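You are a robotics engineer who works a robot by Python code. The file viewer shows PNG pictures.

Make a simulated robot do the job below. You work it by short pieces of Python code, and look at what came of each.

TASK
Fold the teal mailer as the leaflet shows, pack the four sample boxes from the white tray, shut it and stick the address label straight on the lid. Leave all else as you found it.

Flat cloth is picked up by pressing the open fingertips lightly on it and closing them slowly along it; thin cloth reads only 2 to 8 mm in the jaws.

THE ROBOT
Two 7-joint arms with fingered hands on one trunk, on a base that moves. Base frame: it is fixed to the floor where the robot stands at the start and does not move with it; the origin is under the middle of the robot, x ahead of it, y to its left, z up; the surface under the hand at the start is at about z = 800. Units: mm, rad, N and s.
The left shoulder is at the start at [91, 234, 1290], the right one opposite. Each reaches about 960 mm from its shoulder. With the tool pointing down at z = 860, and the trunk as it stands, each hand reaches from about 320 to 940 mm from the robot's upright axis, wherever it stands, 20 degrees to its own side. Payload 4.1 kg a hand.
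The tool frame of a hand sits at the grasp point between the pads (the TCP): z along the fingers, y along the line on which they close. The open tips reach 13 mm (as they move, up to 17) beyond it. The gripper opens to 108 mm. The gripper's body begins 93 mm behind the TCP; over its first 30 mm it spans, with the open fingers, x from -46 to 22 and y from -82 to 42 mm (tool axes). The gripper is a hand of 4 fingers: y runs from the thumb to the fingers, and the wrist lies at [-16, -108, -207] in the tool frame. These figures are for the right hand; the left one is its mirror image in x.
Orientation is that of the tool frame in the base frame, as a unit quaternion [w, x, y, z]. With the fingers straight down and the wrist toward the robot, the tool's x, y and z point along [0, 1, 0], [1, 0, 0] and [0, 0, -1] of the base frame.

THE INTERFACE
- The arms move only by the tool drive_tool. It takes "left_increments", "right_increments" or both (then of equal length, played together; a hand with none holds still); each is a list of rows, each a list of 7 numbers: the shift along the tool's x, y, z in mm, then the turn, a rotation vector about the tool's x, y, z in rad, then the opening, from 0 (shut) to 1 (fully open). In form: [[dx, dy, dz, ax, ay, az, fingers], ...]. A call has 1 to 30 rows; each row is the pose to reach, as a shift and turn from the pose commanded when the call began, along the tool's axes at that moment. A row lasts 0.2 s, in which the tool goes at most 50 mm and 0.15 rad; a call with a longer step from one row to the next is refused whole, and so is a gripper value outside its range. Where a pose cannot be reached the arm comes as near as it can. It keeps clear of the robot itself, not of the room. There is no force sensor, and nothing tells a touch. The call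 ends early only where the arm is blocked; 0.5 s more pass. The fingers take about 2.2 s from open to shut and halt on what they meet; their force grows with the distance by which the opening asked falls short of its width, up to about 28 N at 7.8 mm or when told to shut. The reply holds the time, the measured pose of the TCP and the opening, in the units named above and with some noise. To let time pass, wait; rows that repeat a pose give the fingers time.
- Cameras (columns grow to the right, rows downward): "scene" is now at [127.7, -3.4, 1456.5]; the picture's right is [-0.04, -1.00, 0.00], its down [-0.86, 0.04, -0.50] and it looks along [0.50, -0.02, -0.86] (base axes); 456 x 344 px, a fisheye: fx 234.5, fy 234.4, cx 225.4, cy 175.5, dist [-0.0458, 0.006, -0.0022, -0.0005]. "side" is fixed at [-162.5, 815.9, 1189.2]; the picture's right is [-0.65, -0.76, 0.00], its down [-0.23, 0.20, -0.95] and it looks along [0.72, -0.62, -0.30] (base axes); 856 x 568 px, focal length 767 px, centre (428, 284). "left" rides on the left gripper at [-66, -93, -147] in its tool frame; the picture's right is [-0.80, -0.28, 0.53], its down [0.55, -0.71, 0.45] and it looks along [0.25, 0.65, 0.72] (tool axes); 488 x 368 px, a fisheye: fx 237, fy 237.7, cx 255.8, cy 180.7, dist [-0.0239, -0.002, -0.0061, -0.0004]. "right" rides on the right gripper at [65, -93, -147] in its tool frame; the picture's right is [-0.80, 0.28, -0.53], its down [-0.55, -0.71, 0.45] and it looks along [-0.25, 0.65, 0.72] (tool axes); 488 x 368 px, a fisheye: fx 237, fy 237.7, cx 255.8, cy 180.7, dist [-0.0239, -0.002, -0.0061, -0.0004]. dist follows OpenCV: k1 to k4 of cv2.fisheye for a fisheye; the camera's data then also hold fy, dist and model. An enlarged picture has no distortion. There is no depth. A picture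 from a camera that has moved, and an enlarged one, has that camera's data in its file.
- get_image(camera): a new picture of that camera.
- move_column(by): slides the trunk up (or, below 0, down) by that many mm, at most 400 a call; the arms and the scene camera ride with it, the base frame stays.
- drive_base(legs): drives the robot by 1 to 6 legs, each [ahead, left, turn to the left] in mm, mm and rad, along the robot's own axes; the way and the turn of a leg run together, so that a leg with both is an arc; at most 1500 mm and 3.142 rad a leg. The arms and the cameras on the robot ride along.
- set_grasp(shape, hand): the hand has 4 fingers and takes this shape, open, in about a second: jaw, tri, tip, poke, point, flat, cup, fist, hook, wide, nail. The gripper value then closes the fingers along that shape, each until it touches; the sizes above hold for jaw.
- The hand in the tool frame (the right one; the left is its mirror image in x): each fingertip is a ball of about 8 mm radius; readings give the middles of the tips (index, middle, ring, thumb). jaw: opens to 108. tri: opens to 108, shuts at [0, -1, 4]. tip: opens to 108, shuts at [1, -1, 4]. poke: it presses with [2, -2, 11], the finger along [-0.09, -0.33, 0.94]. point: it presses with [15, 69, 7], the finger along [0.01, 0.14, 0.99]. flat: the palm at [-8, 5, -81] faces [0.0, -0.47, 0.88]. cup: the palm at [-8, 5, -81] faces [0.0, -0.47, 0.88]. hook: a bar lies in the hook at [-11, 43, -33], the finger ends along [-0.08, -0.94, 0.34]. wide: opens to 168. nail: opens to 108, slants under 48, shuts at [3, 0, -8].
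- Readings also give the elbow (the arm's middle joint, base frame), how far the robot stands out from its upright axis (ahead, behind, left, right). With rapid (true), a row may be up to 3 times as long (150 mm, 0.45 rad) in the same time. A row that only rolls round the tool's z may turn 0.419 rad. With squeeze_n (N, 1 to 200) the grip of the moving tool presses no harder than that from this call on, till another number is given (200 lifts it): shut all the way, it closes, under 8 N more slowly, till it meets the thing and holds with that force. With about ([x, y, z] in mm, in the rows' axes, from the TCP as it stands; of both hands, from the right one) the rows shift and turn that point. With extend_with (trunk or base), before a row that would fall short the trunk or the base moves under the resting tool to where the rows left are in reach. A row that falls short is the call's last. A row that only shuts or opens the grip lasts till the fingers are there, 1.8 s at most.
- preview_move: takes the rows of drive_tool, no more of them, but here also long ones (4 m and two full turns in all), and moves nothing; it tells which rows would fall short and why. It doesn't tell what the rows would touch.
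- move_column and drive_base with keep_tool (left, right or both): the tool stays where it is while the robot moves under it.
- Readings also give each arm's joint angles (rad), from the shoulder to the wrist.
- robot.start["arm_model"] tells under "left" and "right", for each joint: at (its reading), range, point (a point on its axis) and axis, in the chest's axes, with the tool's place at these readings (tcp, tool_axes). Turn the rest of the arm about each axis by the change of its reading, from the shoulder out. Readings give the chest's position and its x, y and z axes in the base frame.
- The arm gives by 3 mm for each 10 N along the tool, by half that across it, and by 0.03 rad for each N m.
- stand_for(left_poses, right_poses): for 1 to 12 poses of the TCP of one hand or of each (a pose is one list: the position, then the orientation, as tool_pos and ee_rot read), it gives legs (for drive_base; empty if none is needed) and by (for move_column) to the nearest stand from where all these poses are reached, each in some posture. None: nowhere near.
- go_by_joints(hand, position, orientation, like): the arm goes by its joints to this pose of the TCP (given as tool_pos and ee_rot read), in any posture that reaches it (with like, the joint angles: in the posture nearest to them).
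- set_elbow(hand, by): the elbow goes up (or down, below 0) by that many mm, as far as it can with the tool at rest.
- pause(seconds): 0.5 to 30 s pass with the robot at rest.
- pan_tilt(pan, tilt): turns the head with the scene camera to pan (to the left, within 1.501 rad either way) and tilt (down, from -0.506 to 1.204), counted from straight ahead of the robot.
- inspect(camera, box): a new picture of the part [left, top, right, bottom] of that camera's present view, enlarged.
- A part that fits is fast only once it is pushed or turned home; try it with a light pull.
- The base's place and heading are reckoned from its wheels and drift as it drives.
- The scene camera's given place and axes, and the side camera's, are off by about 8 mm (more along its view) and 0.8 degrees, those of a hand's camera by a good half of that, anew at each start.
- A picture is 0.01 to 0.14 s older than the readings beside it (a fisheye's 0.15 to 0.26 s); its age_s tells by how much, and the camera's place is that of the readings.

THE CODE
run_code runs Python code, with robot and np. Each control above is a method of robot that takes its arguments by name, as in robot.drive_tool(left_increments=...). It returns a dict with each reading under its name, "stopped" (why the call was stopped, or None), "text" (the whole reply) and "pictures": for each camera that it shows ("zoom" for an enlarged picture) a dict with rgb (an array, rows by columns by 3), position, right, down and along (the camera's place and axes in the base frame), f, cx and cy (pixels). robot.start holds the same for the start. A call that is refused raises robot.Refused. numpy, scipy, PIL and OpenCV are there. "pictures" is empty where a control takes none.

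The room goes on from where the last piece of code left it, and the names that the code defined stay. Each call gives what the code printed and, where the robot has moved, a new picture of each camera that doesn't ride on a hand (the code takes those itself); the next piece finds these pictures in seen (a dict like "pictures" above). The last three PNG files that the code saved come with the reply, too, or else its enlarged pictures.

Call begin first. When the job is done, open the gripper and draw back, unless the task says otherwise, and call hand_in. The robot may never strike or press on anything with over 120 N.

Request:
begin()

```text
The code runs in /workdir/runs/start0.
clock: 0.0
left_tool_pos: [656.6, 151.8, 1059.3]
left_ee_rot: [0.0, 0.707, 0.708, -0.001]
left_finger_gap: 107.7
left_shape: jaw
left_fingertips: [[-8.9, 60.8, 4.8], [9.7, 62.0, 4.5], [27.4, 62.0, 0.2], [7.4, -61.2, 2.3]]
left_joint angles: [1.415, 1.014, -1.283, 1.77, -2.087, 1.216, -1.976]
left_elbow: [398.9, 458.4, 1321.8]
right_tool_pos: [490.5, -312.0, 1031.1]
right_ee_rot: [0.0, 0.707, 0.707, -0.001]
right_finger_gap: 107.7
right_shape: jaw
right_fingertips: [[9.6, 60.7, 4.0], [-10.1, 61.9, 3.8], [-28.7, 62.4, -0.1], [-6.6, -60.7, 1.6]]
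right_joint angles: [0.271, 0.532, -0.059, 2.52, 0.475, -2.014, 0.56]
right_elbow: [204.1, -424.1, 964.0]
trunk travel left (down, up): [-779.0, 161.0]
robot x, y, heading: [-3.7, -1.3, -0.0]
stands out: [739.0, 289.0, 535.0, 499.0]
chest position: [4.8, -0.0, 1272.8]
chest axes: [[1.0, 0.0, -0.0038], [0.0, 1.0, 0.0002], [0.0038, -0.0002, 1.0]]
head pan, tilt: [-0.044, 1.04]
at 0 s; pictures: scene, side
```

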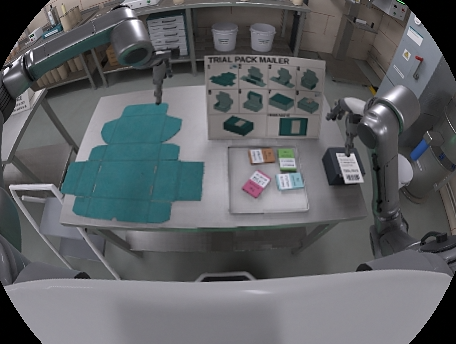

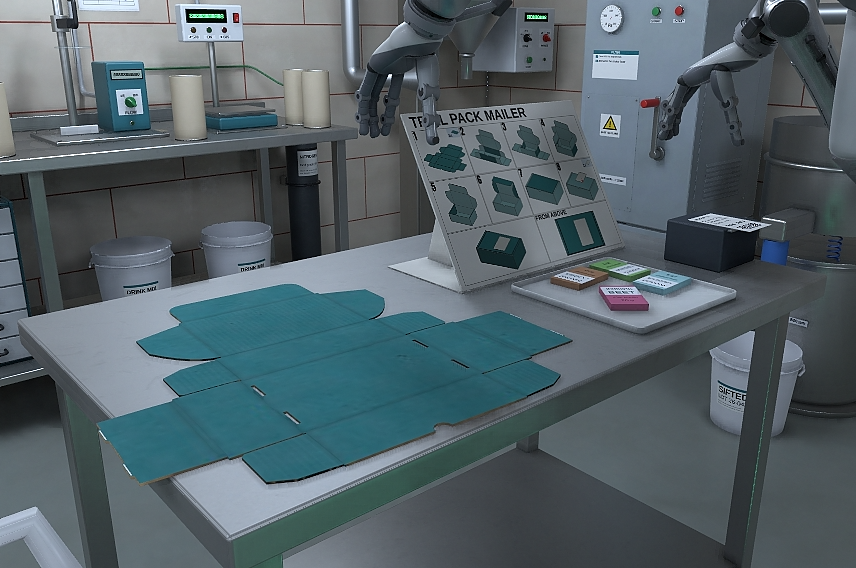

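```python
from PIL import Image
import json
def save(p, name, scale=1):
    im = Image.fromarray(p['rgb'])
    if scale!=1: im = im.resize((int(im.width*scale), int(im.height*scale)), Image.LANCZOS)
    im.save(name)
print(robot.start.keys())
print(robot.start['arm_model'])
r = robot.inspect(camera='scene', box=[200,50,330,145])
print(r['text'])
print({k:v for k,v in r['pictures']['zoom'].items() if k!='rgb'}, r['pictures']['zoom']['rgb'].shape)
save(r['pictures']['zoom'],'a.png')
r = robot.inspect(camera='side', box=[390,90,640,300])
save(r['pictures']['zoom'],'b.png')
r = robot.inspect(camera='scene', box=[55,95,215,230])
save(r['pictures']['zoom'],'c.png')
```

```text
dict_keys(['stopped', 'text', 'clock', 'left_tool_pos', 'left_ee_rot', 'left_finger_gap', 'left_shape', 'left_fingertips', 'left_joint angles', 'left_elbow', 'right_tool_pos', 'right_ee_rot', 'right_finger_gap', 'right_shape', 'right_fingertips', 'right_joint angles', 'right_elbow', 'trunk travel left (down, up)', 'robot x, y, heading', 'stands out', 'chest position', 'chest axes', 'head pan, tilt', 'pictures', 'arm_model'])
{'left': {'at': [1.41616, 1.01404, -1.28282, 1.76907, -2.08706, 1.21615, -1.97519], 'range': [[-1.15192, 2.96706], [-0.40143, 2.56563], [-2.56563, 2.56563], [0.03491, 2.51327], [-2.86234, 2.86234], [-2.00713, 2.00713], [-3.00197, 3.00197]], 'point': [[65.2, 165.9, 0.5], [86.6, 234.0, 18.2], [172.4, 309.8, 27.9], [393.4, 463.2, 49.6], [473.8, 387.9, 46.5], [539.4, 168.7, -1.5], [572.8, 168.7, -45.2]], 'axis': [[0.0011, -0.9554, -0.2954], [0.1505, -0.2918, 0.9446], [-0.7464, -0.66, -0.085], [0.0398, 0.0831, -0.9957], [-0.5043, 0.862, 0.0518], [0.7305, 0.3938, 0.5579], [-0.607, 0.0, 0.7947]], 'slides': [False, False, False, False, False, False, False], 'tcp': [649.0, 152.5, -207.7], 'tool_axes':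 [[-0.0003, 1.0, -0.0002], [1.0, 0.0003, 0.0064], [0.0064, -0.0002, -1.0]]}, 'right': {'at': [0.27018, 0.53198, -0.05882, 2.52043, 0.47421, -2.01498, 0.55973], 'range': [[-1.15192, 2.96706], [-0.40143, 2.56563], [-2.56563, 2.56563], [0.03491, 2.51327], [-2.86234, 2.86234], [-2.00713, 2.00713], [-3.00197, 3.00197]], 'point': [[65.2, -165.4, 0.6], [71.0, -238.8, 1.4], [101.2, -295.9, -93.6], [202.1, -425.0, -308.1], [268.4, -380.1, -232.3], [374.0, -327.7, -30.4], [407.3, -327.7, -74.2]], 'axis': [[-0.0011, -0.9553, 0.2957], [-0.9628, -0.0789, -0.2586], [0.2628, -0.4969, -0.827], [-0.0065, -0.8581, 0.5135], [0.3478, 0.4795, 0.8057], [0.4224, -0.8473, 0.322], [0.6064, 0.0001, -0.7952]], 'slides': [False, False, False, False, False, False, False], 'tcp': [483.4, -311.5, -236.8], 'tool_axes': [[-0.0002, 1.0, 0.0], [1.0, 0.0002, 0.0057], [0.0057, 0.0, -1.0]]}}
2.88 times; it has an f, cx and cy of its own
{'position': array([ 127.7,   -3.4, 1456.5]), 'right': array([-0.0429, -0.9991,  0.    ]), 'down': array([-0.8639,  0.0371, -0.5022]), 'along': array([ 0.5018, -0.0216, -0.8647]), 'f': 675.1, 'cx': 82.5, 'cy': 496.3, 'age_s': 0.262} (456, 456, 3)
at 0 s; pictures: a.png, b.png, c.png
```

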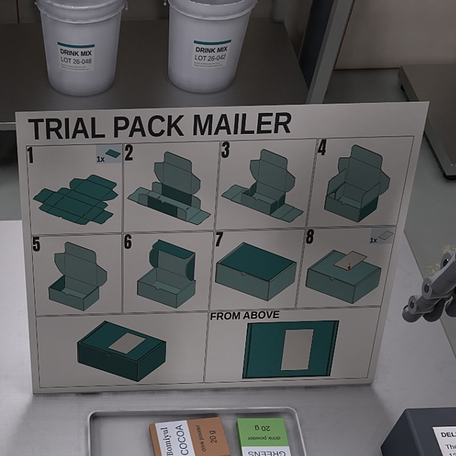

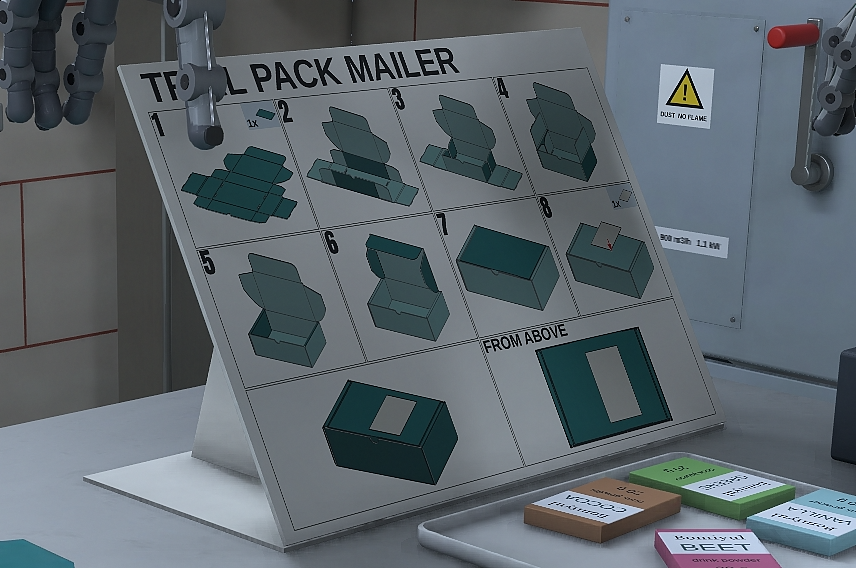

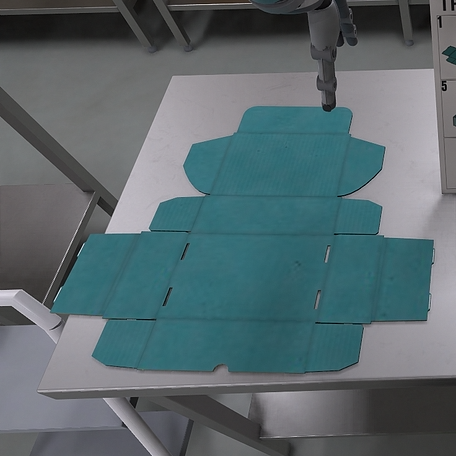

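```python
r = robot.inspect(camera='side', box=[430,110,540,190])
save(r['pictures']['zoom'],'a.png')
r = robot.inspect(camera='side', box=[500,105,610,185])
save(r['pictures']['zoom'],'b.png')
r = robot.inspect(camera='side', box=[430,160,550,240])
save(r['pictures']['zoom'],'c.png')
```

```text
at 0 s; pictures: a.png, b.png, c.png
```

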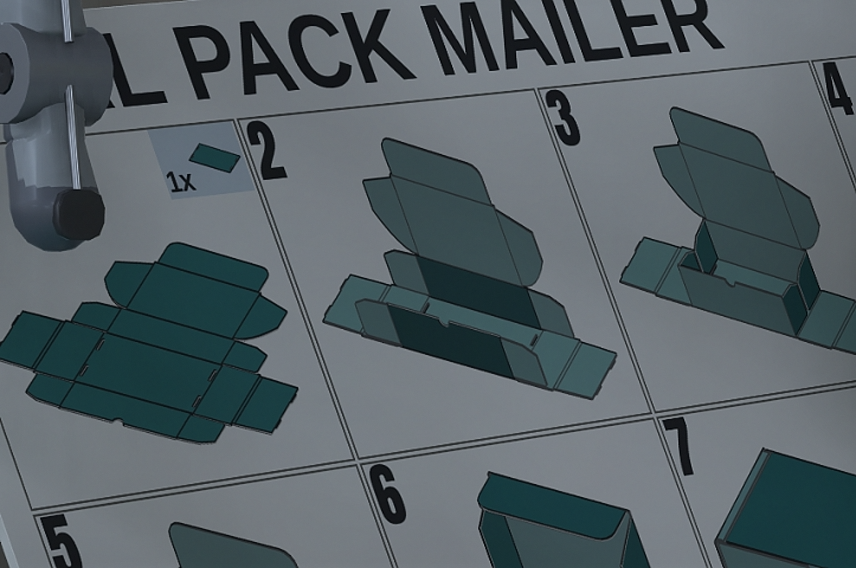

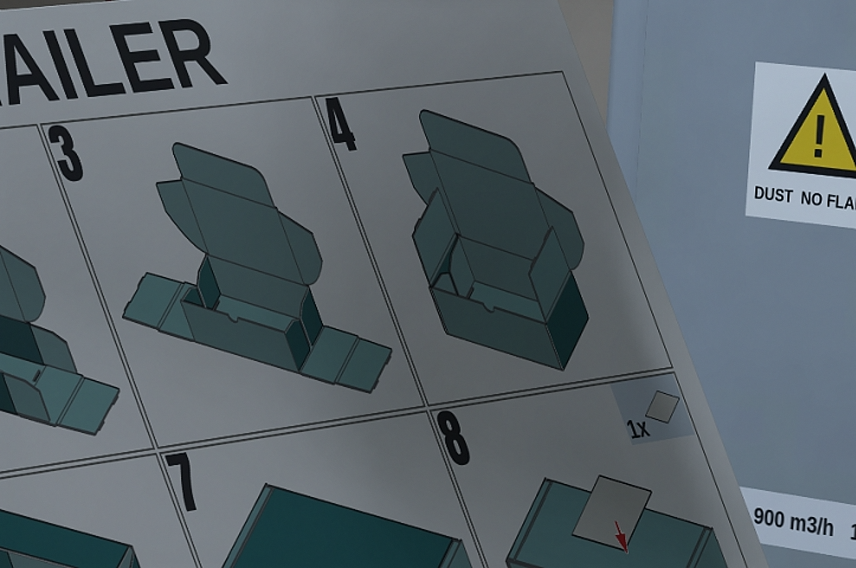

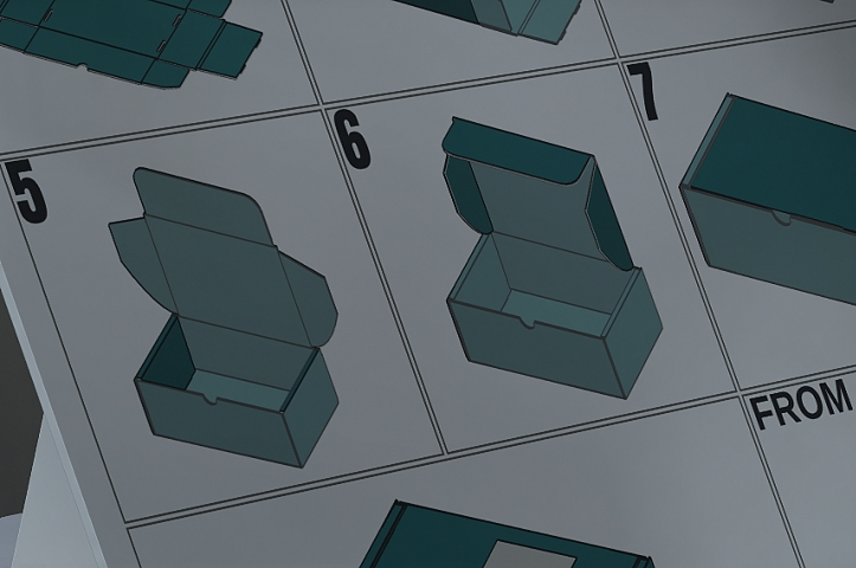

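```python
r = robot.inspect(camera='side', box=[500,160,630,270])
save(r['pictures']['zoom'],'a.png')
r = robot.inspect(camera='side', box=[500,200,800,350])
save(r['pictures']['zoom'],'b.png')
r = robot.inspect(camera='scene', box=[220,120,375,225])
save(r['pictures']['zoom'],'c.png',2)
```

```text
at 0 s; pictures: a.png, b.png, c.png
```

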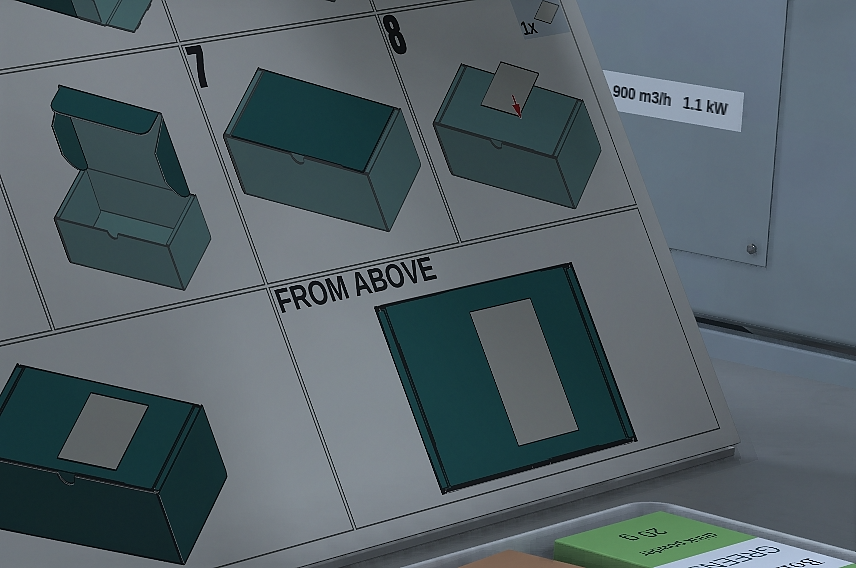

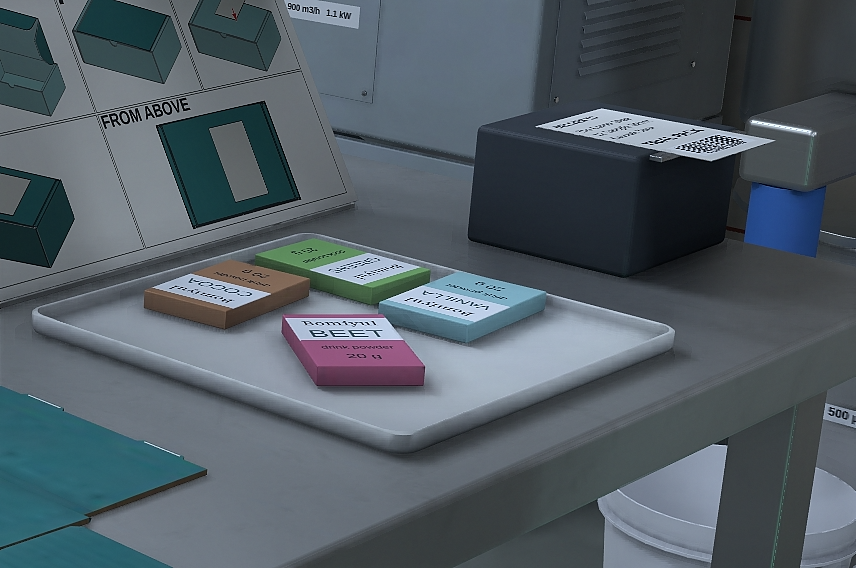

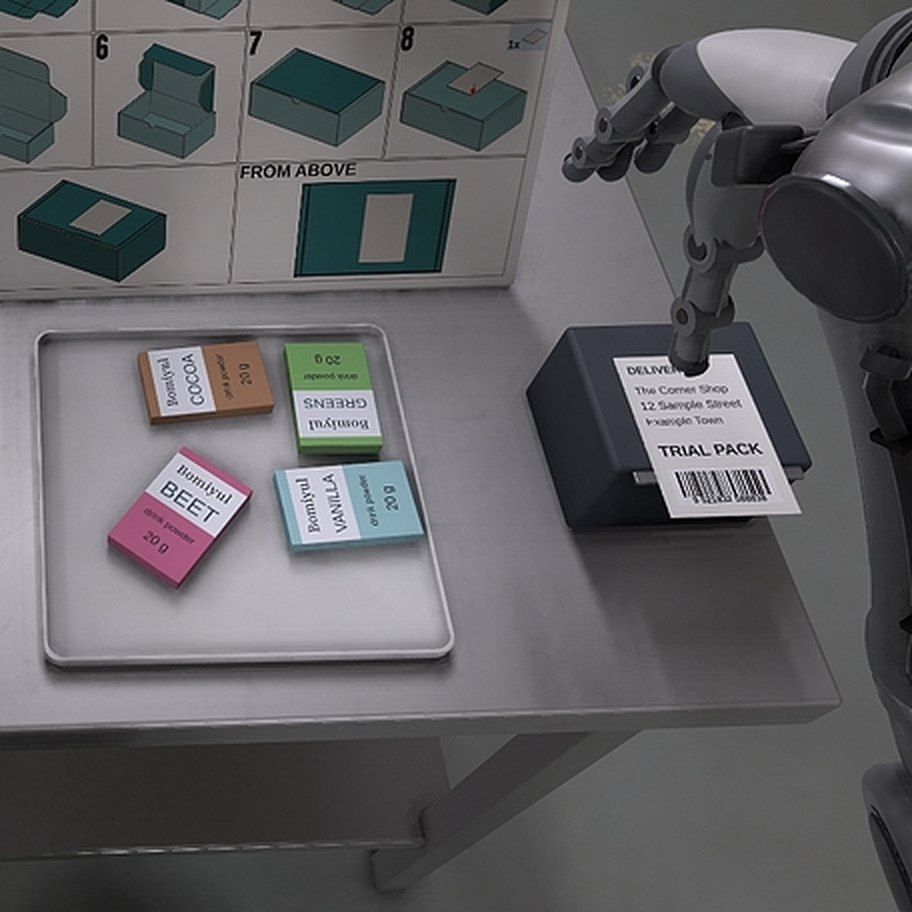

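```python
import cv2, time
from scipy.spatial.transform import Rotation as Rot
np.set_printoptions(precision=1, suppress=True, linewidth=160)
def ray(p, u, v):
    if p.get('model') == 'fisheye' or 'dist' in p:
        K = np.array([[p['f'],0,p['cx']],[0,p.get('fy',p['f']),p['cy']],[0,0,1.]])
        xy = cv2.fisheye.undistortPoints(np.array([[[u,v]]],float), K, np.array(p['dist'],float)).ravel()
    else:
        xy = [(u-p['cx'])/p['f'], (v-p['cy'])/p['f']]
    d = np.array(p['right'])*xy[0]+np.array(p['down'])*xy[1]+np.array(p['along'])
    return np.array(p['position'],float), d/np.linalg.norm(d)
def onz(p,u,v,z):
    o,d = ray(p,u,v); return o+d*(z-o[2])/d[2]
def proj(p, P):
    P = np.atleast_2d(np.array(P,float))
    Rm = np.array([p['right'],p['down'],p['along']])
    c = (P-np.array(p['position']))@Rm.T
    if 'dist' in p:
        r = np.hypot(c[:,0],c[:,1])+1e-9; th = np.arctan2(r,c[:,2]); k=p['dist']
        td = th*(1+k[0]*th**2+k[1]*th**4+k[2]*th**6+k[3]*th**8)
        return np.stack([p['cx']+p['f']*td*c[:,0]/r, p['cy']+p.get('fy',p['f'])*td*c[:,1]/r],1)
    return np.stack([p['cx']+p['f']*c[:,0]/c[:,2], p['cy']+p['f']*c[:,1]/c[:,2]],1)
def tri(obs):
    A=np.zeros((3,3)); b=np.zeros(3); L=[]
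    for p,u,v in obs:
        o,d=ray(p,u,v); M=np.eye(3)-np.outer(d,d); A+=M; b+=M@o; L.append((o,M))
    X=np.linalg.solve(A,b)
    return X,[float(np.linalg.norm(M@(X-o))) for o,M in L]
r=robot.get_image(camera='left'); pl=r['pictures']['left']; print({k:v for k,v in pl.items() if k!='rgb'})
save(pl,'a.png',2)
r=robot.get_image(camera='right'); pr=r['pictures']['right']; save(pr,'b.png',2)
r=robot.inspect(camera='side', box=[80,250,600,510]); zs=r['pictures']['zoom']; save(zs,'c.png',1.5)
print({k:v for k,v in zs.items() if k!='rgb'})
```

```text
{'position': array([ 564.6,   87.3, 1206.8]), 'right': array([-0.3, -0.8, -0.5]), 'down': array([-0.7,  0.5, -0.4]), 'along': array([ 0.6,  0.2, -0.7]), 'f': 237.0, 'cx': 255.8, 'cy': 180.7, 'fy': 237.7, 'dist': array([-0., -0., -0., -0.]), 'model': 'fisheye', 'age_s': 0.214}
{'position': array([-162.5,  815.9, 1189.2]), 'right': array([-0.6, -0.8,  0. ]), 'down': array([-0.2,  0.2, -1. ]), 'along': array([ 0.7, -0.6, -0.3]), 'f': 1262.4, 'cx': 572.9, 'cy': 126.0, 'age_s': 0.076}
at 0 s; pictures: a.png, b.png, c.png
```

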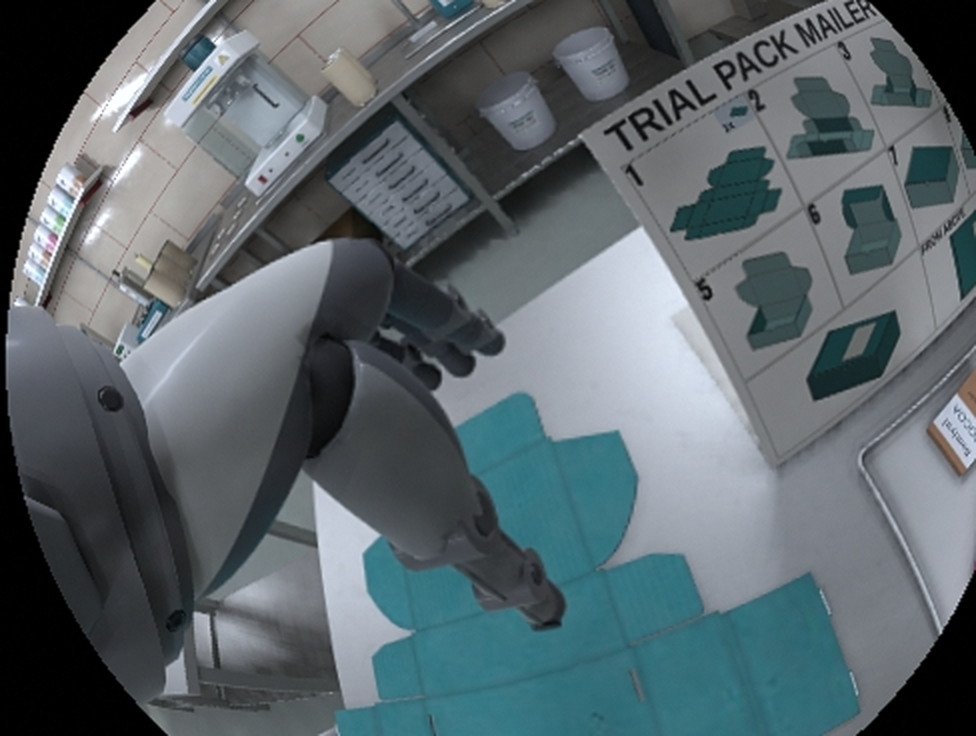

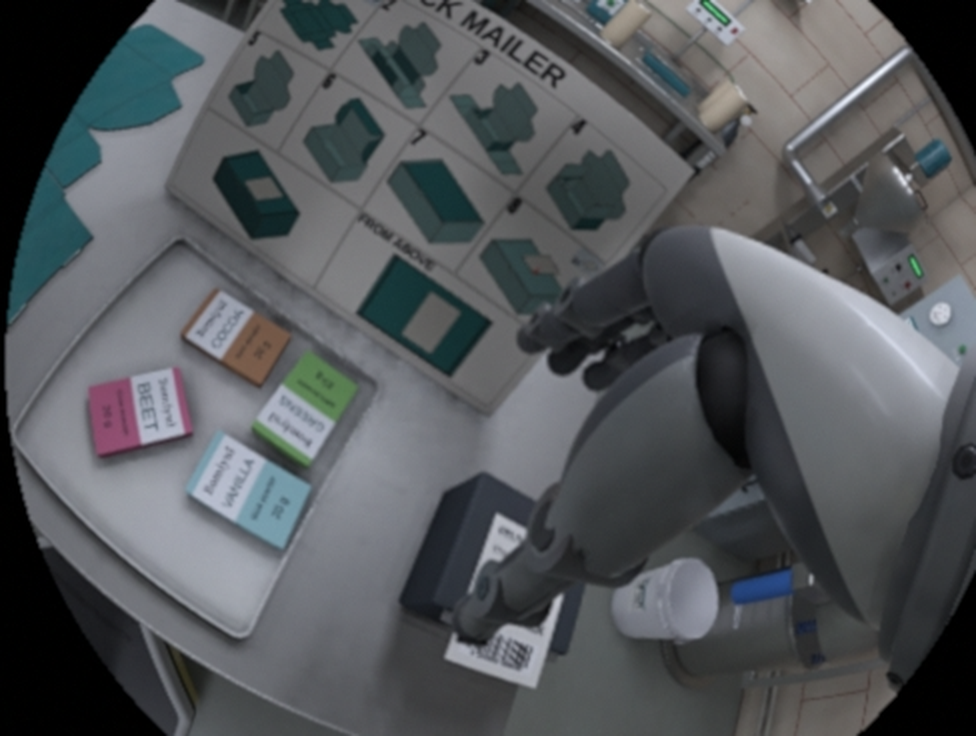

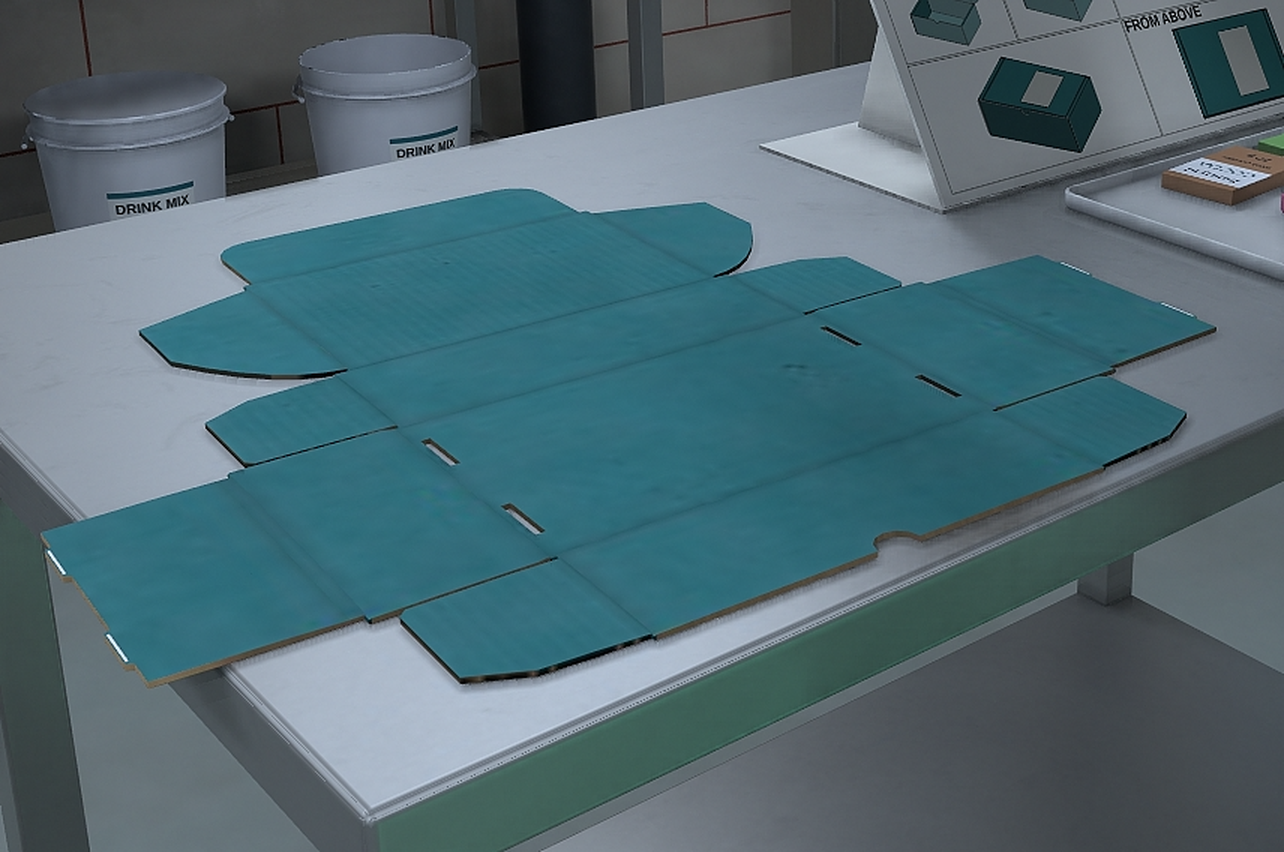

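```python
from PIL import ImageDraw
np.set_printoptions(precision=3, suppress=True, linewidth=160)
def ortho(p, z, xr, yr, s=1.5, grid=50, name=None, pts=None):
    # image up = +x, image left = +y
    xs = np.arange(xr[1], xr[0], -1/s); ys = np.arange(yr[1], yr[0], -1/s)
    X,Y = np.meshgrid(xs,ys,indexing='ij')
    uv = proj(p, np.stack([X.ravel(),Y.ravel(),np.full(X.size,z)],1)).astype(np.float32)
    im = cv2.remap(p['rgb'], uv[:,0].reshape(X.shape), uv[:,1].reshape(X.shape), cv2.INTER_CUBIC)
    im = Image.fromarray(im); d = ImageDraw.Draw(im,'RGBA')
    if grid:
        for x in range(int(np.ceil(xr[0]/grid))*grid, int(xr[1])+1, grid):
            v=(xr[1]-x)*s; d.line([(0,v),(im.width,v)],fill=(255,255,0,60)); d.text((2,v-10),str(x),fill=(255,255,0,255))
        for y in range(int(np.ceil(yr[0]/grid))*grid, int(yr[1])+1, grid):
            u=(yr[1]-y)*s; d.line([(u,0),(u,im.height)],fill=(255,255,0,60)); d.text((u+2,2),str(y),fill=(255,255,0,255))
    if name: im.save(name)
    return im
r = robot.inspect(camera='scene', box=[55,95,215,230]); zc=r['pictures']['zoom']
# triangulate table height from blank's corners
for (a,b) in [((434,239),(1037/1.5,255/1.5)),((428,321),(1216/1.5,328/1.5)),((92,355),(462/1.5,679/1.5)),((90,234),(42/1.5,533/1.5)),((385,147),(706/1.5,203/1.5)),((193,144),(140/1.5,331/1.5)),((51,313),(149/1.5,682/1.5))]:
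    print(tri([(zc,)+a,(zs,)+b]))
ortho(zc,803,(230,800),(-50,600),1.8,name='a.png')
ortho(zs,803,(230,800),(-50,600),1.8,name='b.png')
```

```text
(array([565.1  ,  50.279, 808.482]), [5.983827875155997, 5.983827875156239])
(array([422.763,  58.829, 808.361]), [6.393191184470128, 6.393191184470101])
(array([389.804, 531.612, 804.736]), [3.877826076369428, 3.8778260763695958])
(array([600.885, 610.938, 804.452]), [5.759190305847967, 5.7591903058480325])
(array([771.459, 140.553, 807.111]), [6.948365065973249, 6.94836506597323])
(array([797.168, 495.019, 803.836]), [7.018067858290749, 7.01806785829101])
(array([460.64 , 618.875, 803.572]), [5.83094750152048, 5.830947501520276])
at 0 s; pictures: a.png, b.png
```

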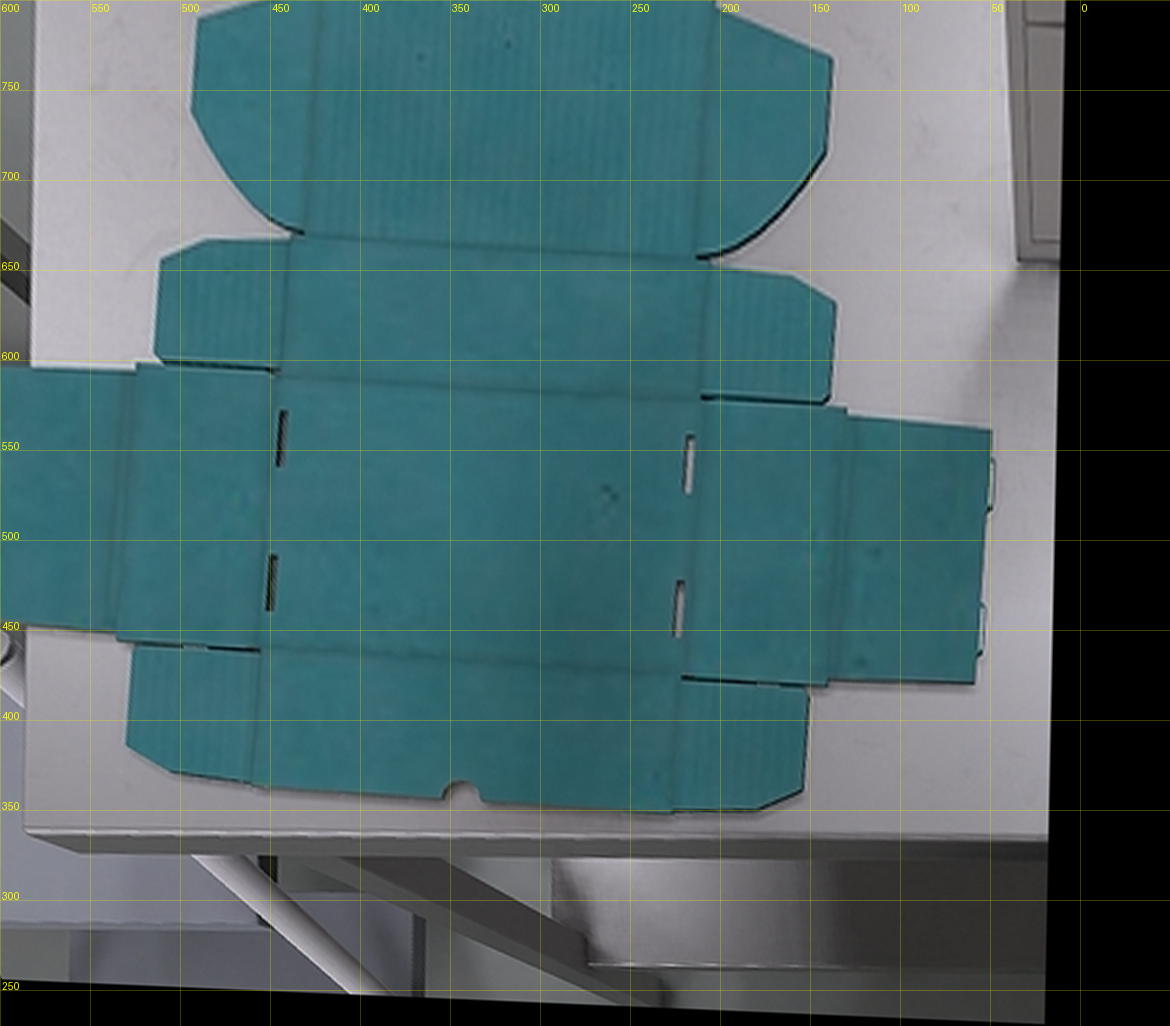

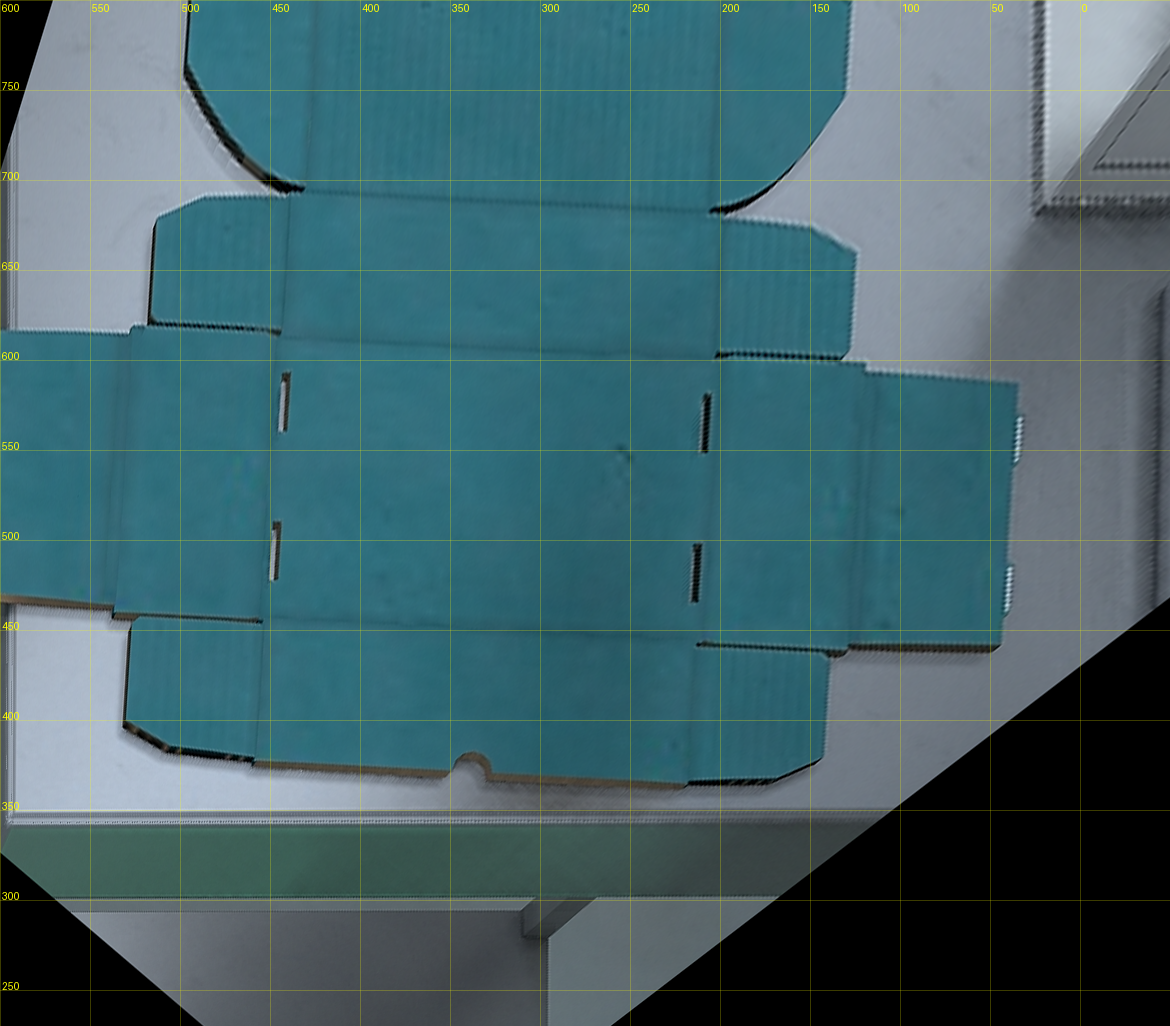

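```python
r=robot.pan_tilt(pan=0.9,tilt=1.2); print(r['text'])
p1=robot.get_image(camera='scene')['pictures']['scene']; save(p1,'a.png',2)
r=robot.pan_tilt(pan=1.5,tilt=1.0)
p2=robot.get_image(camera='scene')['pictures']['scene']; save(p2,'b.png',2)
r=robot.pan_tilt(pan=0.3,tilt=1.0)
```

```text
clock: 1.6
left_tool_pos: [656.8, 151.7, 1059.4]
left_ee_rot: [0.0, 0.707, 0.708, -0.001]
left_finger_gap: 107.7
left_shape: jaw
left_fingertips: [[-8.9, 60.8, 4.8], [9.7, 62.0, 4.5], [27.4, 62.0, 0.2], [7.4, -61.2, 2.3]]
left_joint angles: [1.417, 1.012, -1.283, 1.766, -2.086, 1.216, -1.977]
left_elbow: [397.7, 464.4, 1319.1]
right_tool_pos: [490.6, -312.2, 1031.2]
right_ee_rot: [-0.001, 0.707, 0.707, -0.002]
right_finger_gap: 107.7
right_shape: jaw
right_fingertips: [[9.6, 60.7, 4.0], [-10.1, 61.9, 3.8], [-28.7, 62.4, -0.1], [-6.6, -60.7, 1.6]]
right_joint angles: [0.271, 0.532, -0.058, 2.52, 0.476, -2.016, 0.56]
right_elbow: [204.1, -424.1, 964.0]
trunk travel left (down, up): [-779.0, 161.0]
robot x, y, heading: [-3.7, -1.3, -0.0]
stands out: [739.0, 289.0, 535.0, 499.0]
chest position: [4.8, -0.0, 1272.8]
chest axes: [[1.0, 0.0, -0.0037], [0.0, 1.0, 0.0001], [0.0037, -0.0001, 1.0]]
head pan, tilt: [0.897, 1.201]
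at 5 s; pictures: scene, side, a.png, b.png
```

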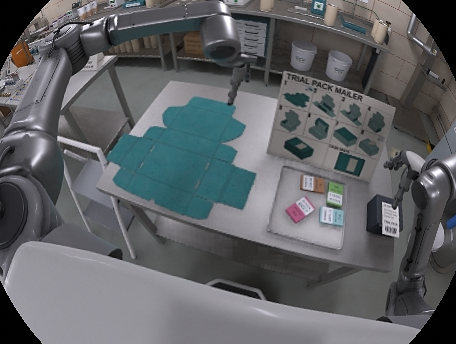

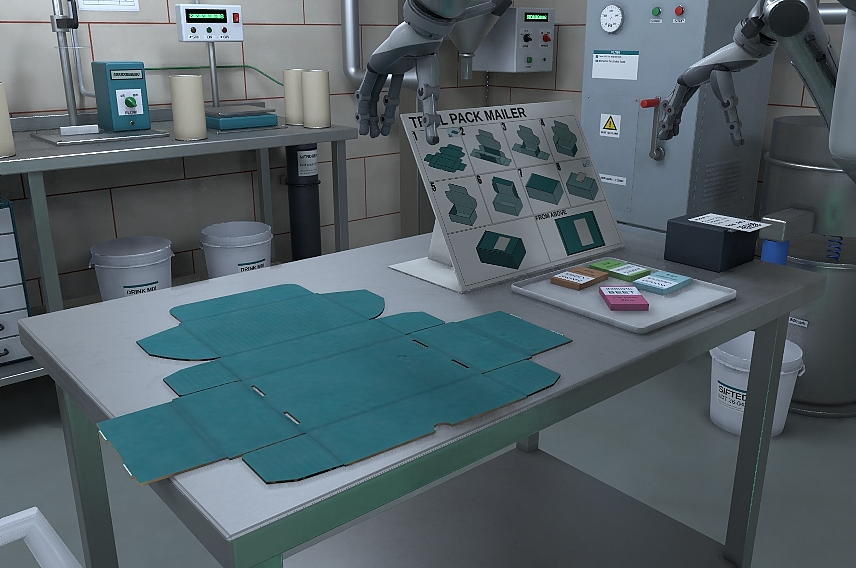

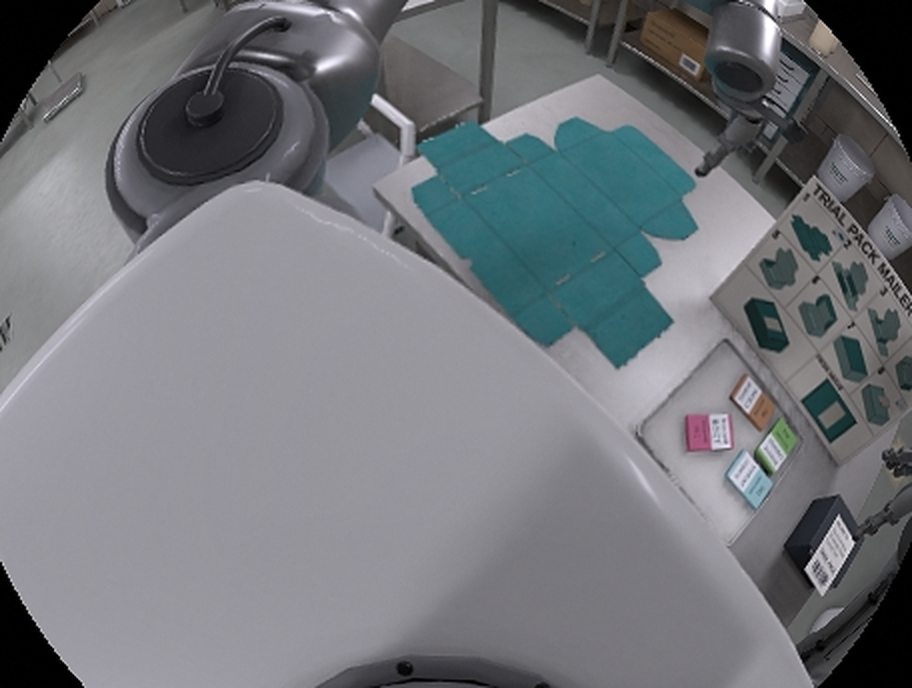

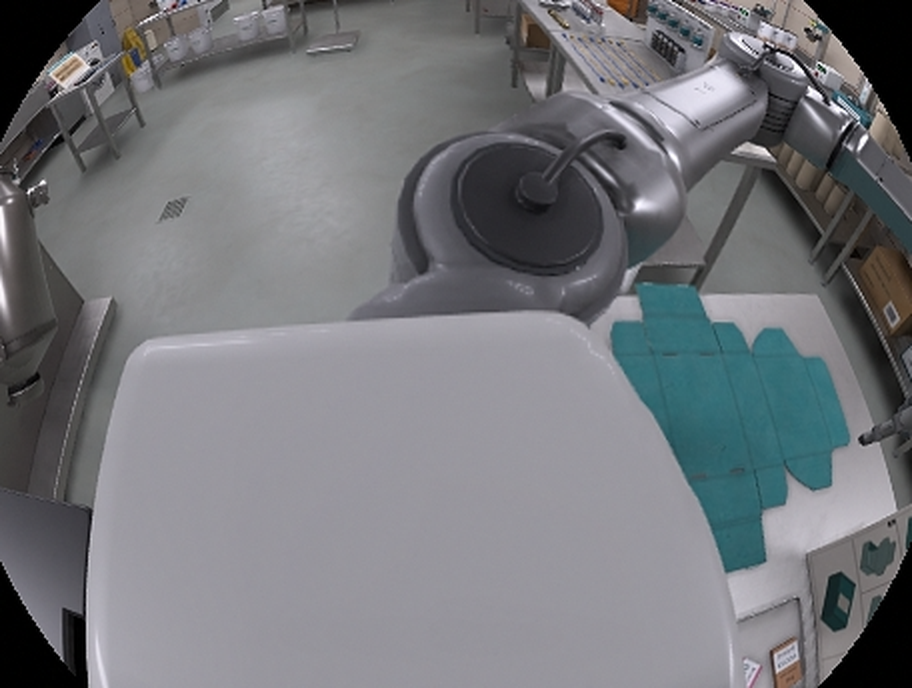

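```python
S={}; CMD={}; GRIP={'left':1.0,'right':1.0}
def q2R(q): return Rot.from_quat([q[1],q[2],q[3],q[0]]).as_matrix()
def R2q(R):
    q=Rot.from_matrix(R).as_quat(); return [float(q[3]),float(q[0]),float(q[1]),float(q[2])]
def upd(r):
    for k,v in r.items():
        if k not in('pictures','text'): S[k]=v
    return r
def meas(h): return np.array(S[h+'_tool_pos'],float), q2R(S[h+'_ee_rot'])
def sync(h=None):
    for k in ([h] if h else ['left','right']): CMD[k]=meas(k)
def tips(h):
    p,R=meas(h); return p+np.array(S[h+'_fingertips'])@R.T
def st():
    for h in('left','right'):
        p,R=meas(h); c=CMD[h]
        print(h,S[h+'_shape'],'p',p.round(1),'err',(p-c[0]).round(1),'rot err',Rot.from_matrix(R@c[1].T).as_rotvec().round(3),'gap',S[h+'_finger_gap'],'q',np.round(S[h+'_joint angles'],2),'elb',np.round(S[h+'_elbow']))
    print('t',S['clock'],'stopped',S.get('stopped'))
R0=np.array([[0,1,0],[1,0,0],[0,0,-1.]])  # columns = tool axes
def Rx(a): return Rot.from_euler('x',a,degrees=True).as_matrix()
def Ry(a): return Rot.from_euler('y',a,degrees=True).as_matrix()
def Rz(a): return Rot.from_euler('z',a,degrees=True).as_matrix()
def interp(h, wps, step, astep, start=None):
    # wps: list of (p,R,g) ; returns dense list
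    out=[]; p0,Ra=start or CMD[h]; g0=GRIP[h]
    for w in wps:
        p1=np.array(w[0],float) if w[0] is not None else p0
        Rb=w[1] if len(w)>1 and w[1] is not None else Ra
        g1=w[2] if len(w)>2 and w[2] is not None else g0
        rv=Rot.from_matrix(Ra.T@Rb).as_rotvec()
        n=max(1,int(np.ceil(np.linalg.norm(p1-p0)/step-1e-6)),int(np.ceil(np.linalg.norm(rv)/astep-1e-6)))
        for i in range(1,n+1):
            t=i/n; out.append((p0+(p1-p0)*t, Ra@Rot.from_rotvec(rv*t).as_matrix(), g0+(g1-g0)*t))
        p0,Ra,g0=p1,Rb,g1
    return out
def rows_of(h, seq):
    p0,Ra=CMD[h]
    return [[float(x) for x in list(Ra.T@(p-p0))+list(Rot.from_matrix(Ra.T@R).as_rotvec())+[min(1,max(0,g))]] for p,R,g in seq]
def play(seqs, **kw):
    n=max(len(s) for s in seqs.values())
    seqs={h:s+[s[-1]]*(n-len(s)) for h,s in seqs.items()}
    i=0
    while i<n:
        j=min(n,i+30)
        # keep the total turn of one call under ~2.8 rad
        for h,s in seqs.items():
            acc=0;Rp=CMD[h][1]
            for k in range(i,j):
                acc+=np.linalg.norm(Rot.from_matrix(Rp.T@s[k][1]).as_rotvec()); Rp=s[k][1]
                if acc>2.8: j=k; break
        args={h+'_increments':rows_of(h,s[i:j]) for h,s in seqs.items()}
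        r=upd(robot.drive_tool(**args,**kw))
        for h,s in seqs.items():
            CMD[h]=(s[j-1][0].copy(),s[j-1][1].copy()); GRIP[h]=s[j-1][2]
        if r['stopped']:
            print('STOPPED:',r['stopped']); print(r['text'][:600])
            for h in seqs: sync(h)
            return False
        i=j
    return True
def go(left=None,right=None,step=30,astep=0.11,**kw):
    seqs={}
    for h,w in(('left',left),('right',right)):
        if w is None: continue
        if isinstance(w,tuple): w=[w]
        seqs[h]=interp(h,w,step,astep)
    return play(seqs,**kw)
def shape(h,s):
    r=upd(robot.set_grasp(shape=s,hand=h)); GRIP[h]=1.0; return r
def pic(c): 
    r=upd(robot.get_image(camera=c)); return r['pictures'][c]
def zoom(c,box):
    r=robot.inspect(camera=c,box=[int(round(b)) for b in box]); return r['pictures']['zoom']
r=upd(robot.pan_tilt(pan=0,tilt=1.04))
r=upd(robot.drive_base(legs=[[-30,300,0]])); print(r['text']); sync()
```

```text
clock: 8.6
left_tool_pos: [628.3, 460.5, 1058.6]
left_ee_rot: [0.0, 0.707, 0.707, -0.001]
left_finger_gap: 107.7
left_shape: jaw
left_fingertips: [[-8.9, 60.8, 4.8], [9.7, 62.0, 4.5], [27.4, 62.0, 0.2], [7.4, -61.2, 2.3]]
left_joint angles: [1.417, 1.014, -1.283, 1.768, -2.086, 1.216, -1.977]
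left_elbow: [369.2, 771.7, 1317.7]
right_tool_pos: [461.3, -4.1, 1031.1]
right_ee_rot: [-0.001, 0.708, 0.707, -0.002]
right_finger_gap: 107.7
right_shape: jaw
right_fingertips: [[9.6, 60.7, 4.0], [-10.1, 61.9, 3.8], [-28.7, 62.4, -0.1], [-6.6, -60.7, 1.6]]
right_joint angles: [0.271, 0.532, -0.058, 2.52, 0.475, -2.016, 0.56]
right_elbow: [175.4, -115.7, 961.8]
trunk travel left (down, up): [-779.0, 161.0]
robot x, y, heading: [-29.4, 312.2, 0.003]
stands out: [739.0, 289.0, 536.0, 499.0]
chest position: [-23.7, 309.0, 1271.7]
chest axes: [[1.0, -0.0026, -0.0038], [0.0026, 1.0, -0.0006], [0.0038, 0.0006, 1.0]]
head pan, tilt: [0.0, 1.04]
at 9 s; pictures: scene, side
```

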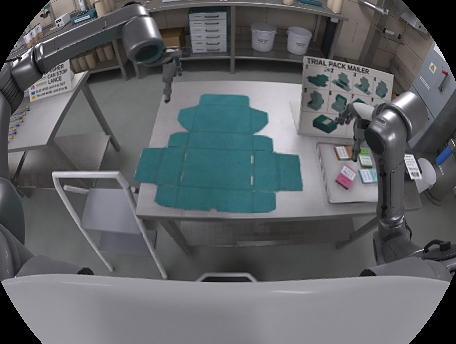

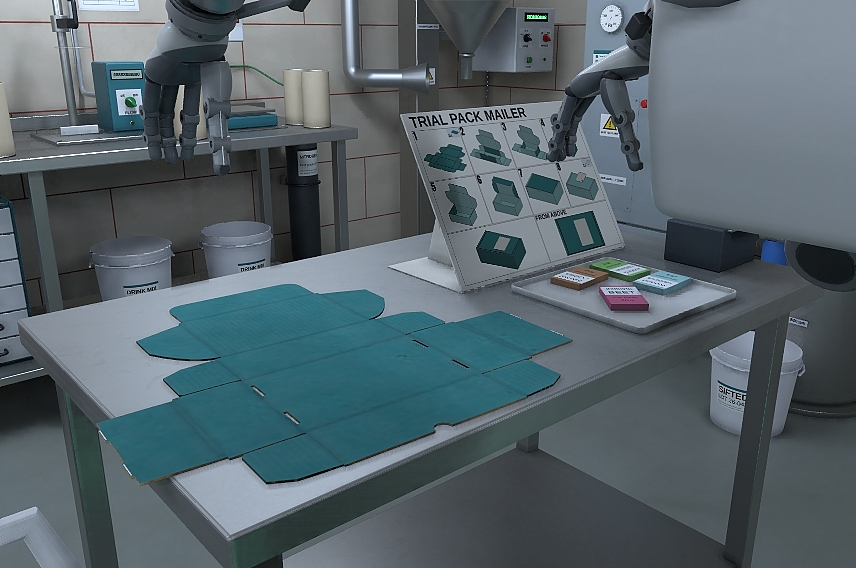

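```python
AM=robot.start['arm_model']
def fk(h,q,chest=None):
    m=AM[h]; T=np.eye(4); pts=[]
    for i in range(7):
        a=np.array(m['axis'][i]); a=a/np.linalg.norm(a); c=np.array(m['point'][i])
        pts.append((T[:3,:3]@c+T[:3,3], T[:3,:3]@a))
        Rr=Rot.from_rotvec(a*(q[i]-m['at'][i])).as_matrix(); Ti=np.eye(4); Ti[:3,:3]=Rr; Ti[:3,3]=c-Rr@c
        T=T@Ti
    p=T[:3,:3]@np.array(m['tcp'])+T[:3,3]; R=T[:3,:3]@np.array(m['tool_axes']).T
    cp=np.array(S['chest position']) if chest is None else np.array(chest); cR=np.array(S['chest axes']).T
    return cp+cR@p, cR@R, [(cp+cR@a,cR@b) for a,b in pts]
for h in('left','right'):
    p,R,_=fk(h,S[h+'_joint angles']); print(p-meas(h)[0], Rot.from_matrix(R@meas(h)[1].T).as_rotvec())
def prev(h,wps):
    seq=[]; 
    for w in wps: seq.append((np.array(w[0],float),w[1],GRIP[h]))
    r=robot.preview_move(**{h+'_increments':rows_of(h,seq)}); print(r['text']); return r
prev('right',[((500,200,1020),Rz(50)@R0)])
go(left=((560,620,1100),R0),right=((500,200,1020),Rz(50)@R0)); st()
def sheet(ims,name,cols=3,w=430):
    ims=[Image.fromarray(i) if isinstance(i,np.ndarray) else i for i in ims]
    hh=int(w*ims[0].height/ims[0].width); rows=(len(ims)+cols-1)//cols
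    o=Image.new('RGB',(w*cols,hh*rows))
    for k,i in enumerate(ims): o.paste(i.resize((w,hh),Image.LANCZOS),((k%cols)*w,(k//cols)*hh))
    o.save(name)
ps=pic('side'); u,v=proj(ps,meas('right')[0])[0]; print(u,v)
```

```text
[-3.137 -0.769  3.218] [ 0.001 -0.004 -0.003]
[-3.204  0.028  2.367] [ 0.001 -0.006 -0.002]
every row is in reach
right fingertips at the last pose, as now bent (base frame): [[531.0, 253.0, 1017.0], [546.0, 241.0, 1017.0], [560.0, 230.0, 1021.0], [465.0, 149.0, 1019.0]]
left jaw p [ 560.1  620.9 1098.7] err [ 0.1  0.9 -1.3] rot err [-0.001  0.001  0.   ] gap 107.7 q [ 1.32  1.49 -1.24  1.97 -1.9   1.05 -2.23] elb [ 230.  877. 1361.]
right jaw p [ 499.8  200.8 1020.9] err [-0.2  0.8  0.9] rot err [ 0.005 -0.004  0.   ] gap 107.7 q [ 0.57  0.6  -0.48  2.34  0.87 -1.64  0.3 ] elb [ 275. -109. 1019.]
t 11.2 stopped None
459.60431288069884 187.2117386846917
at 11 s; pictures: scene, side
```

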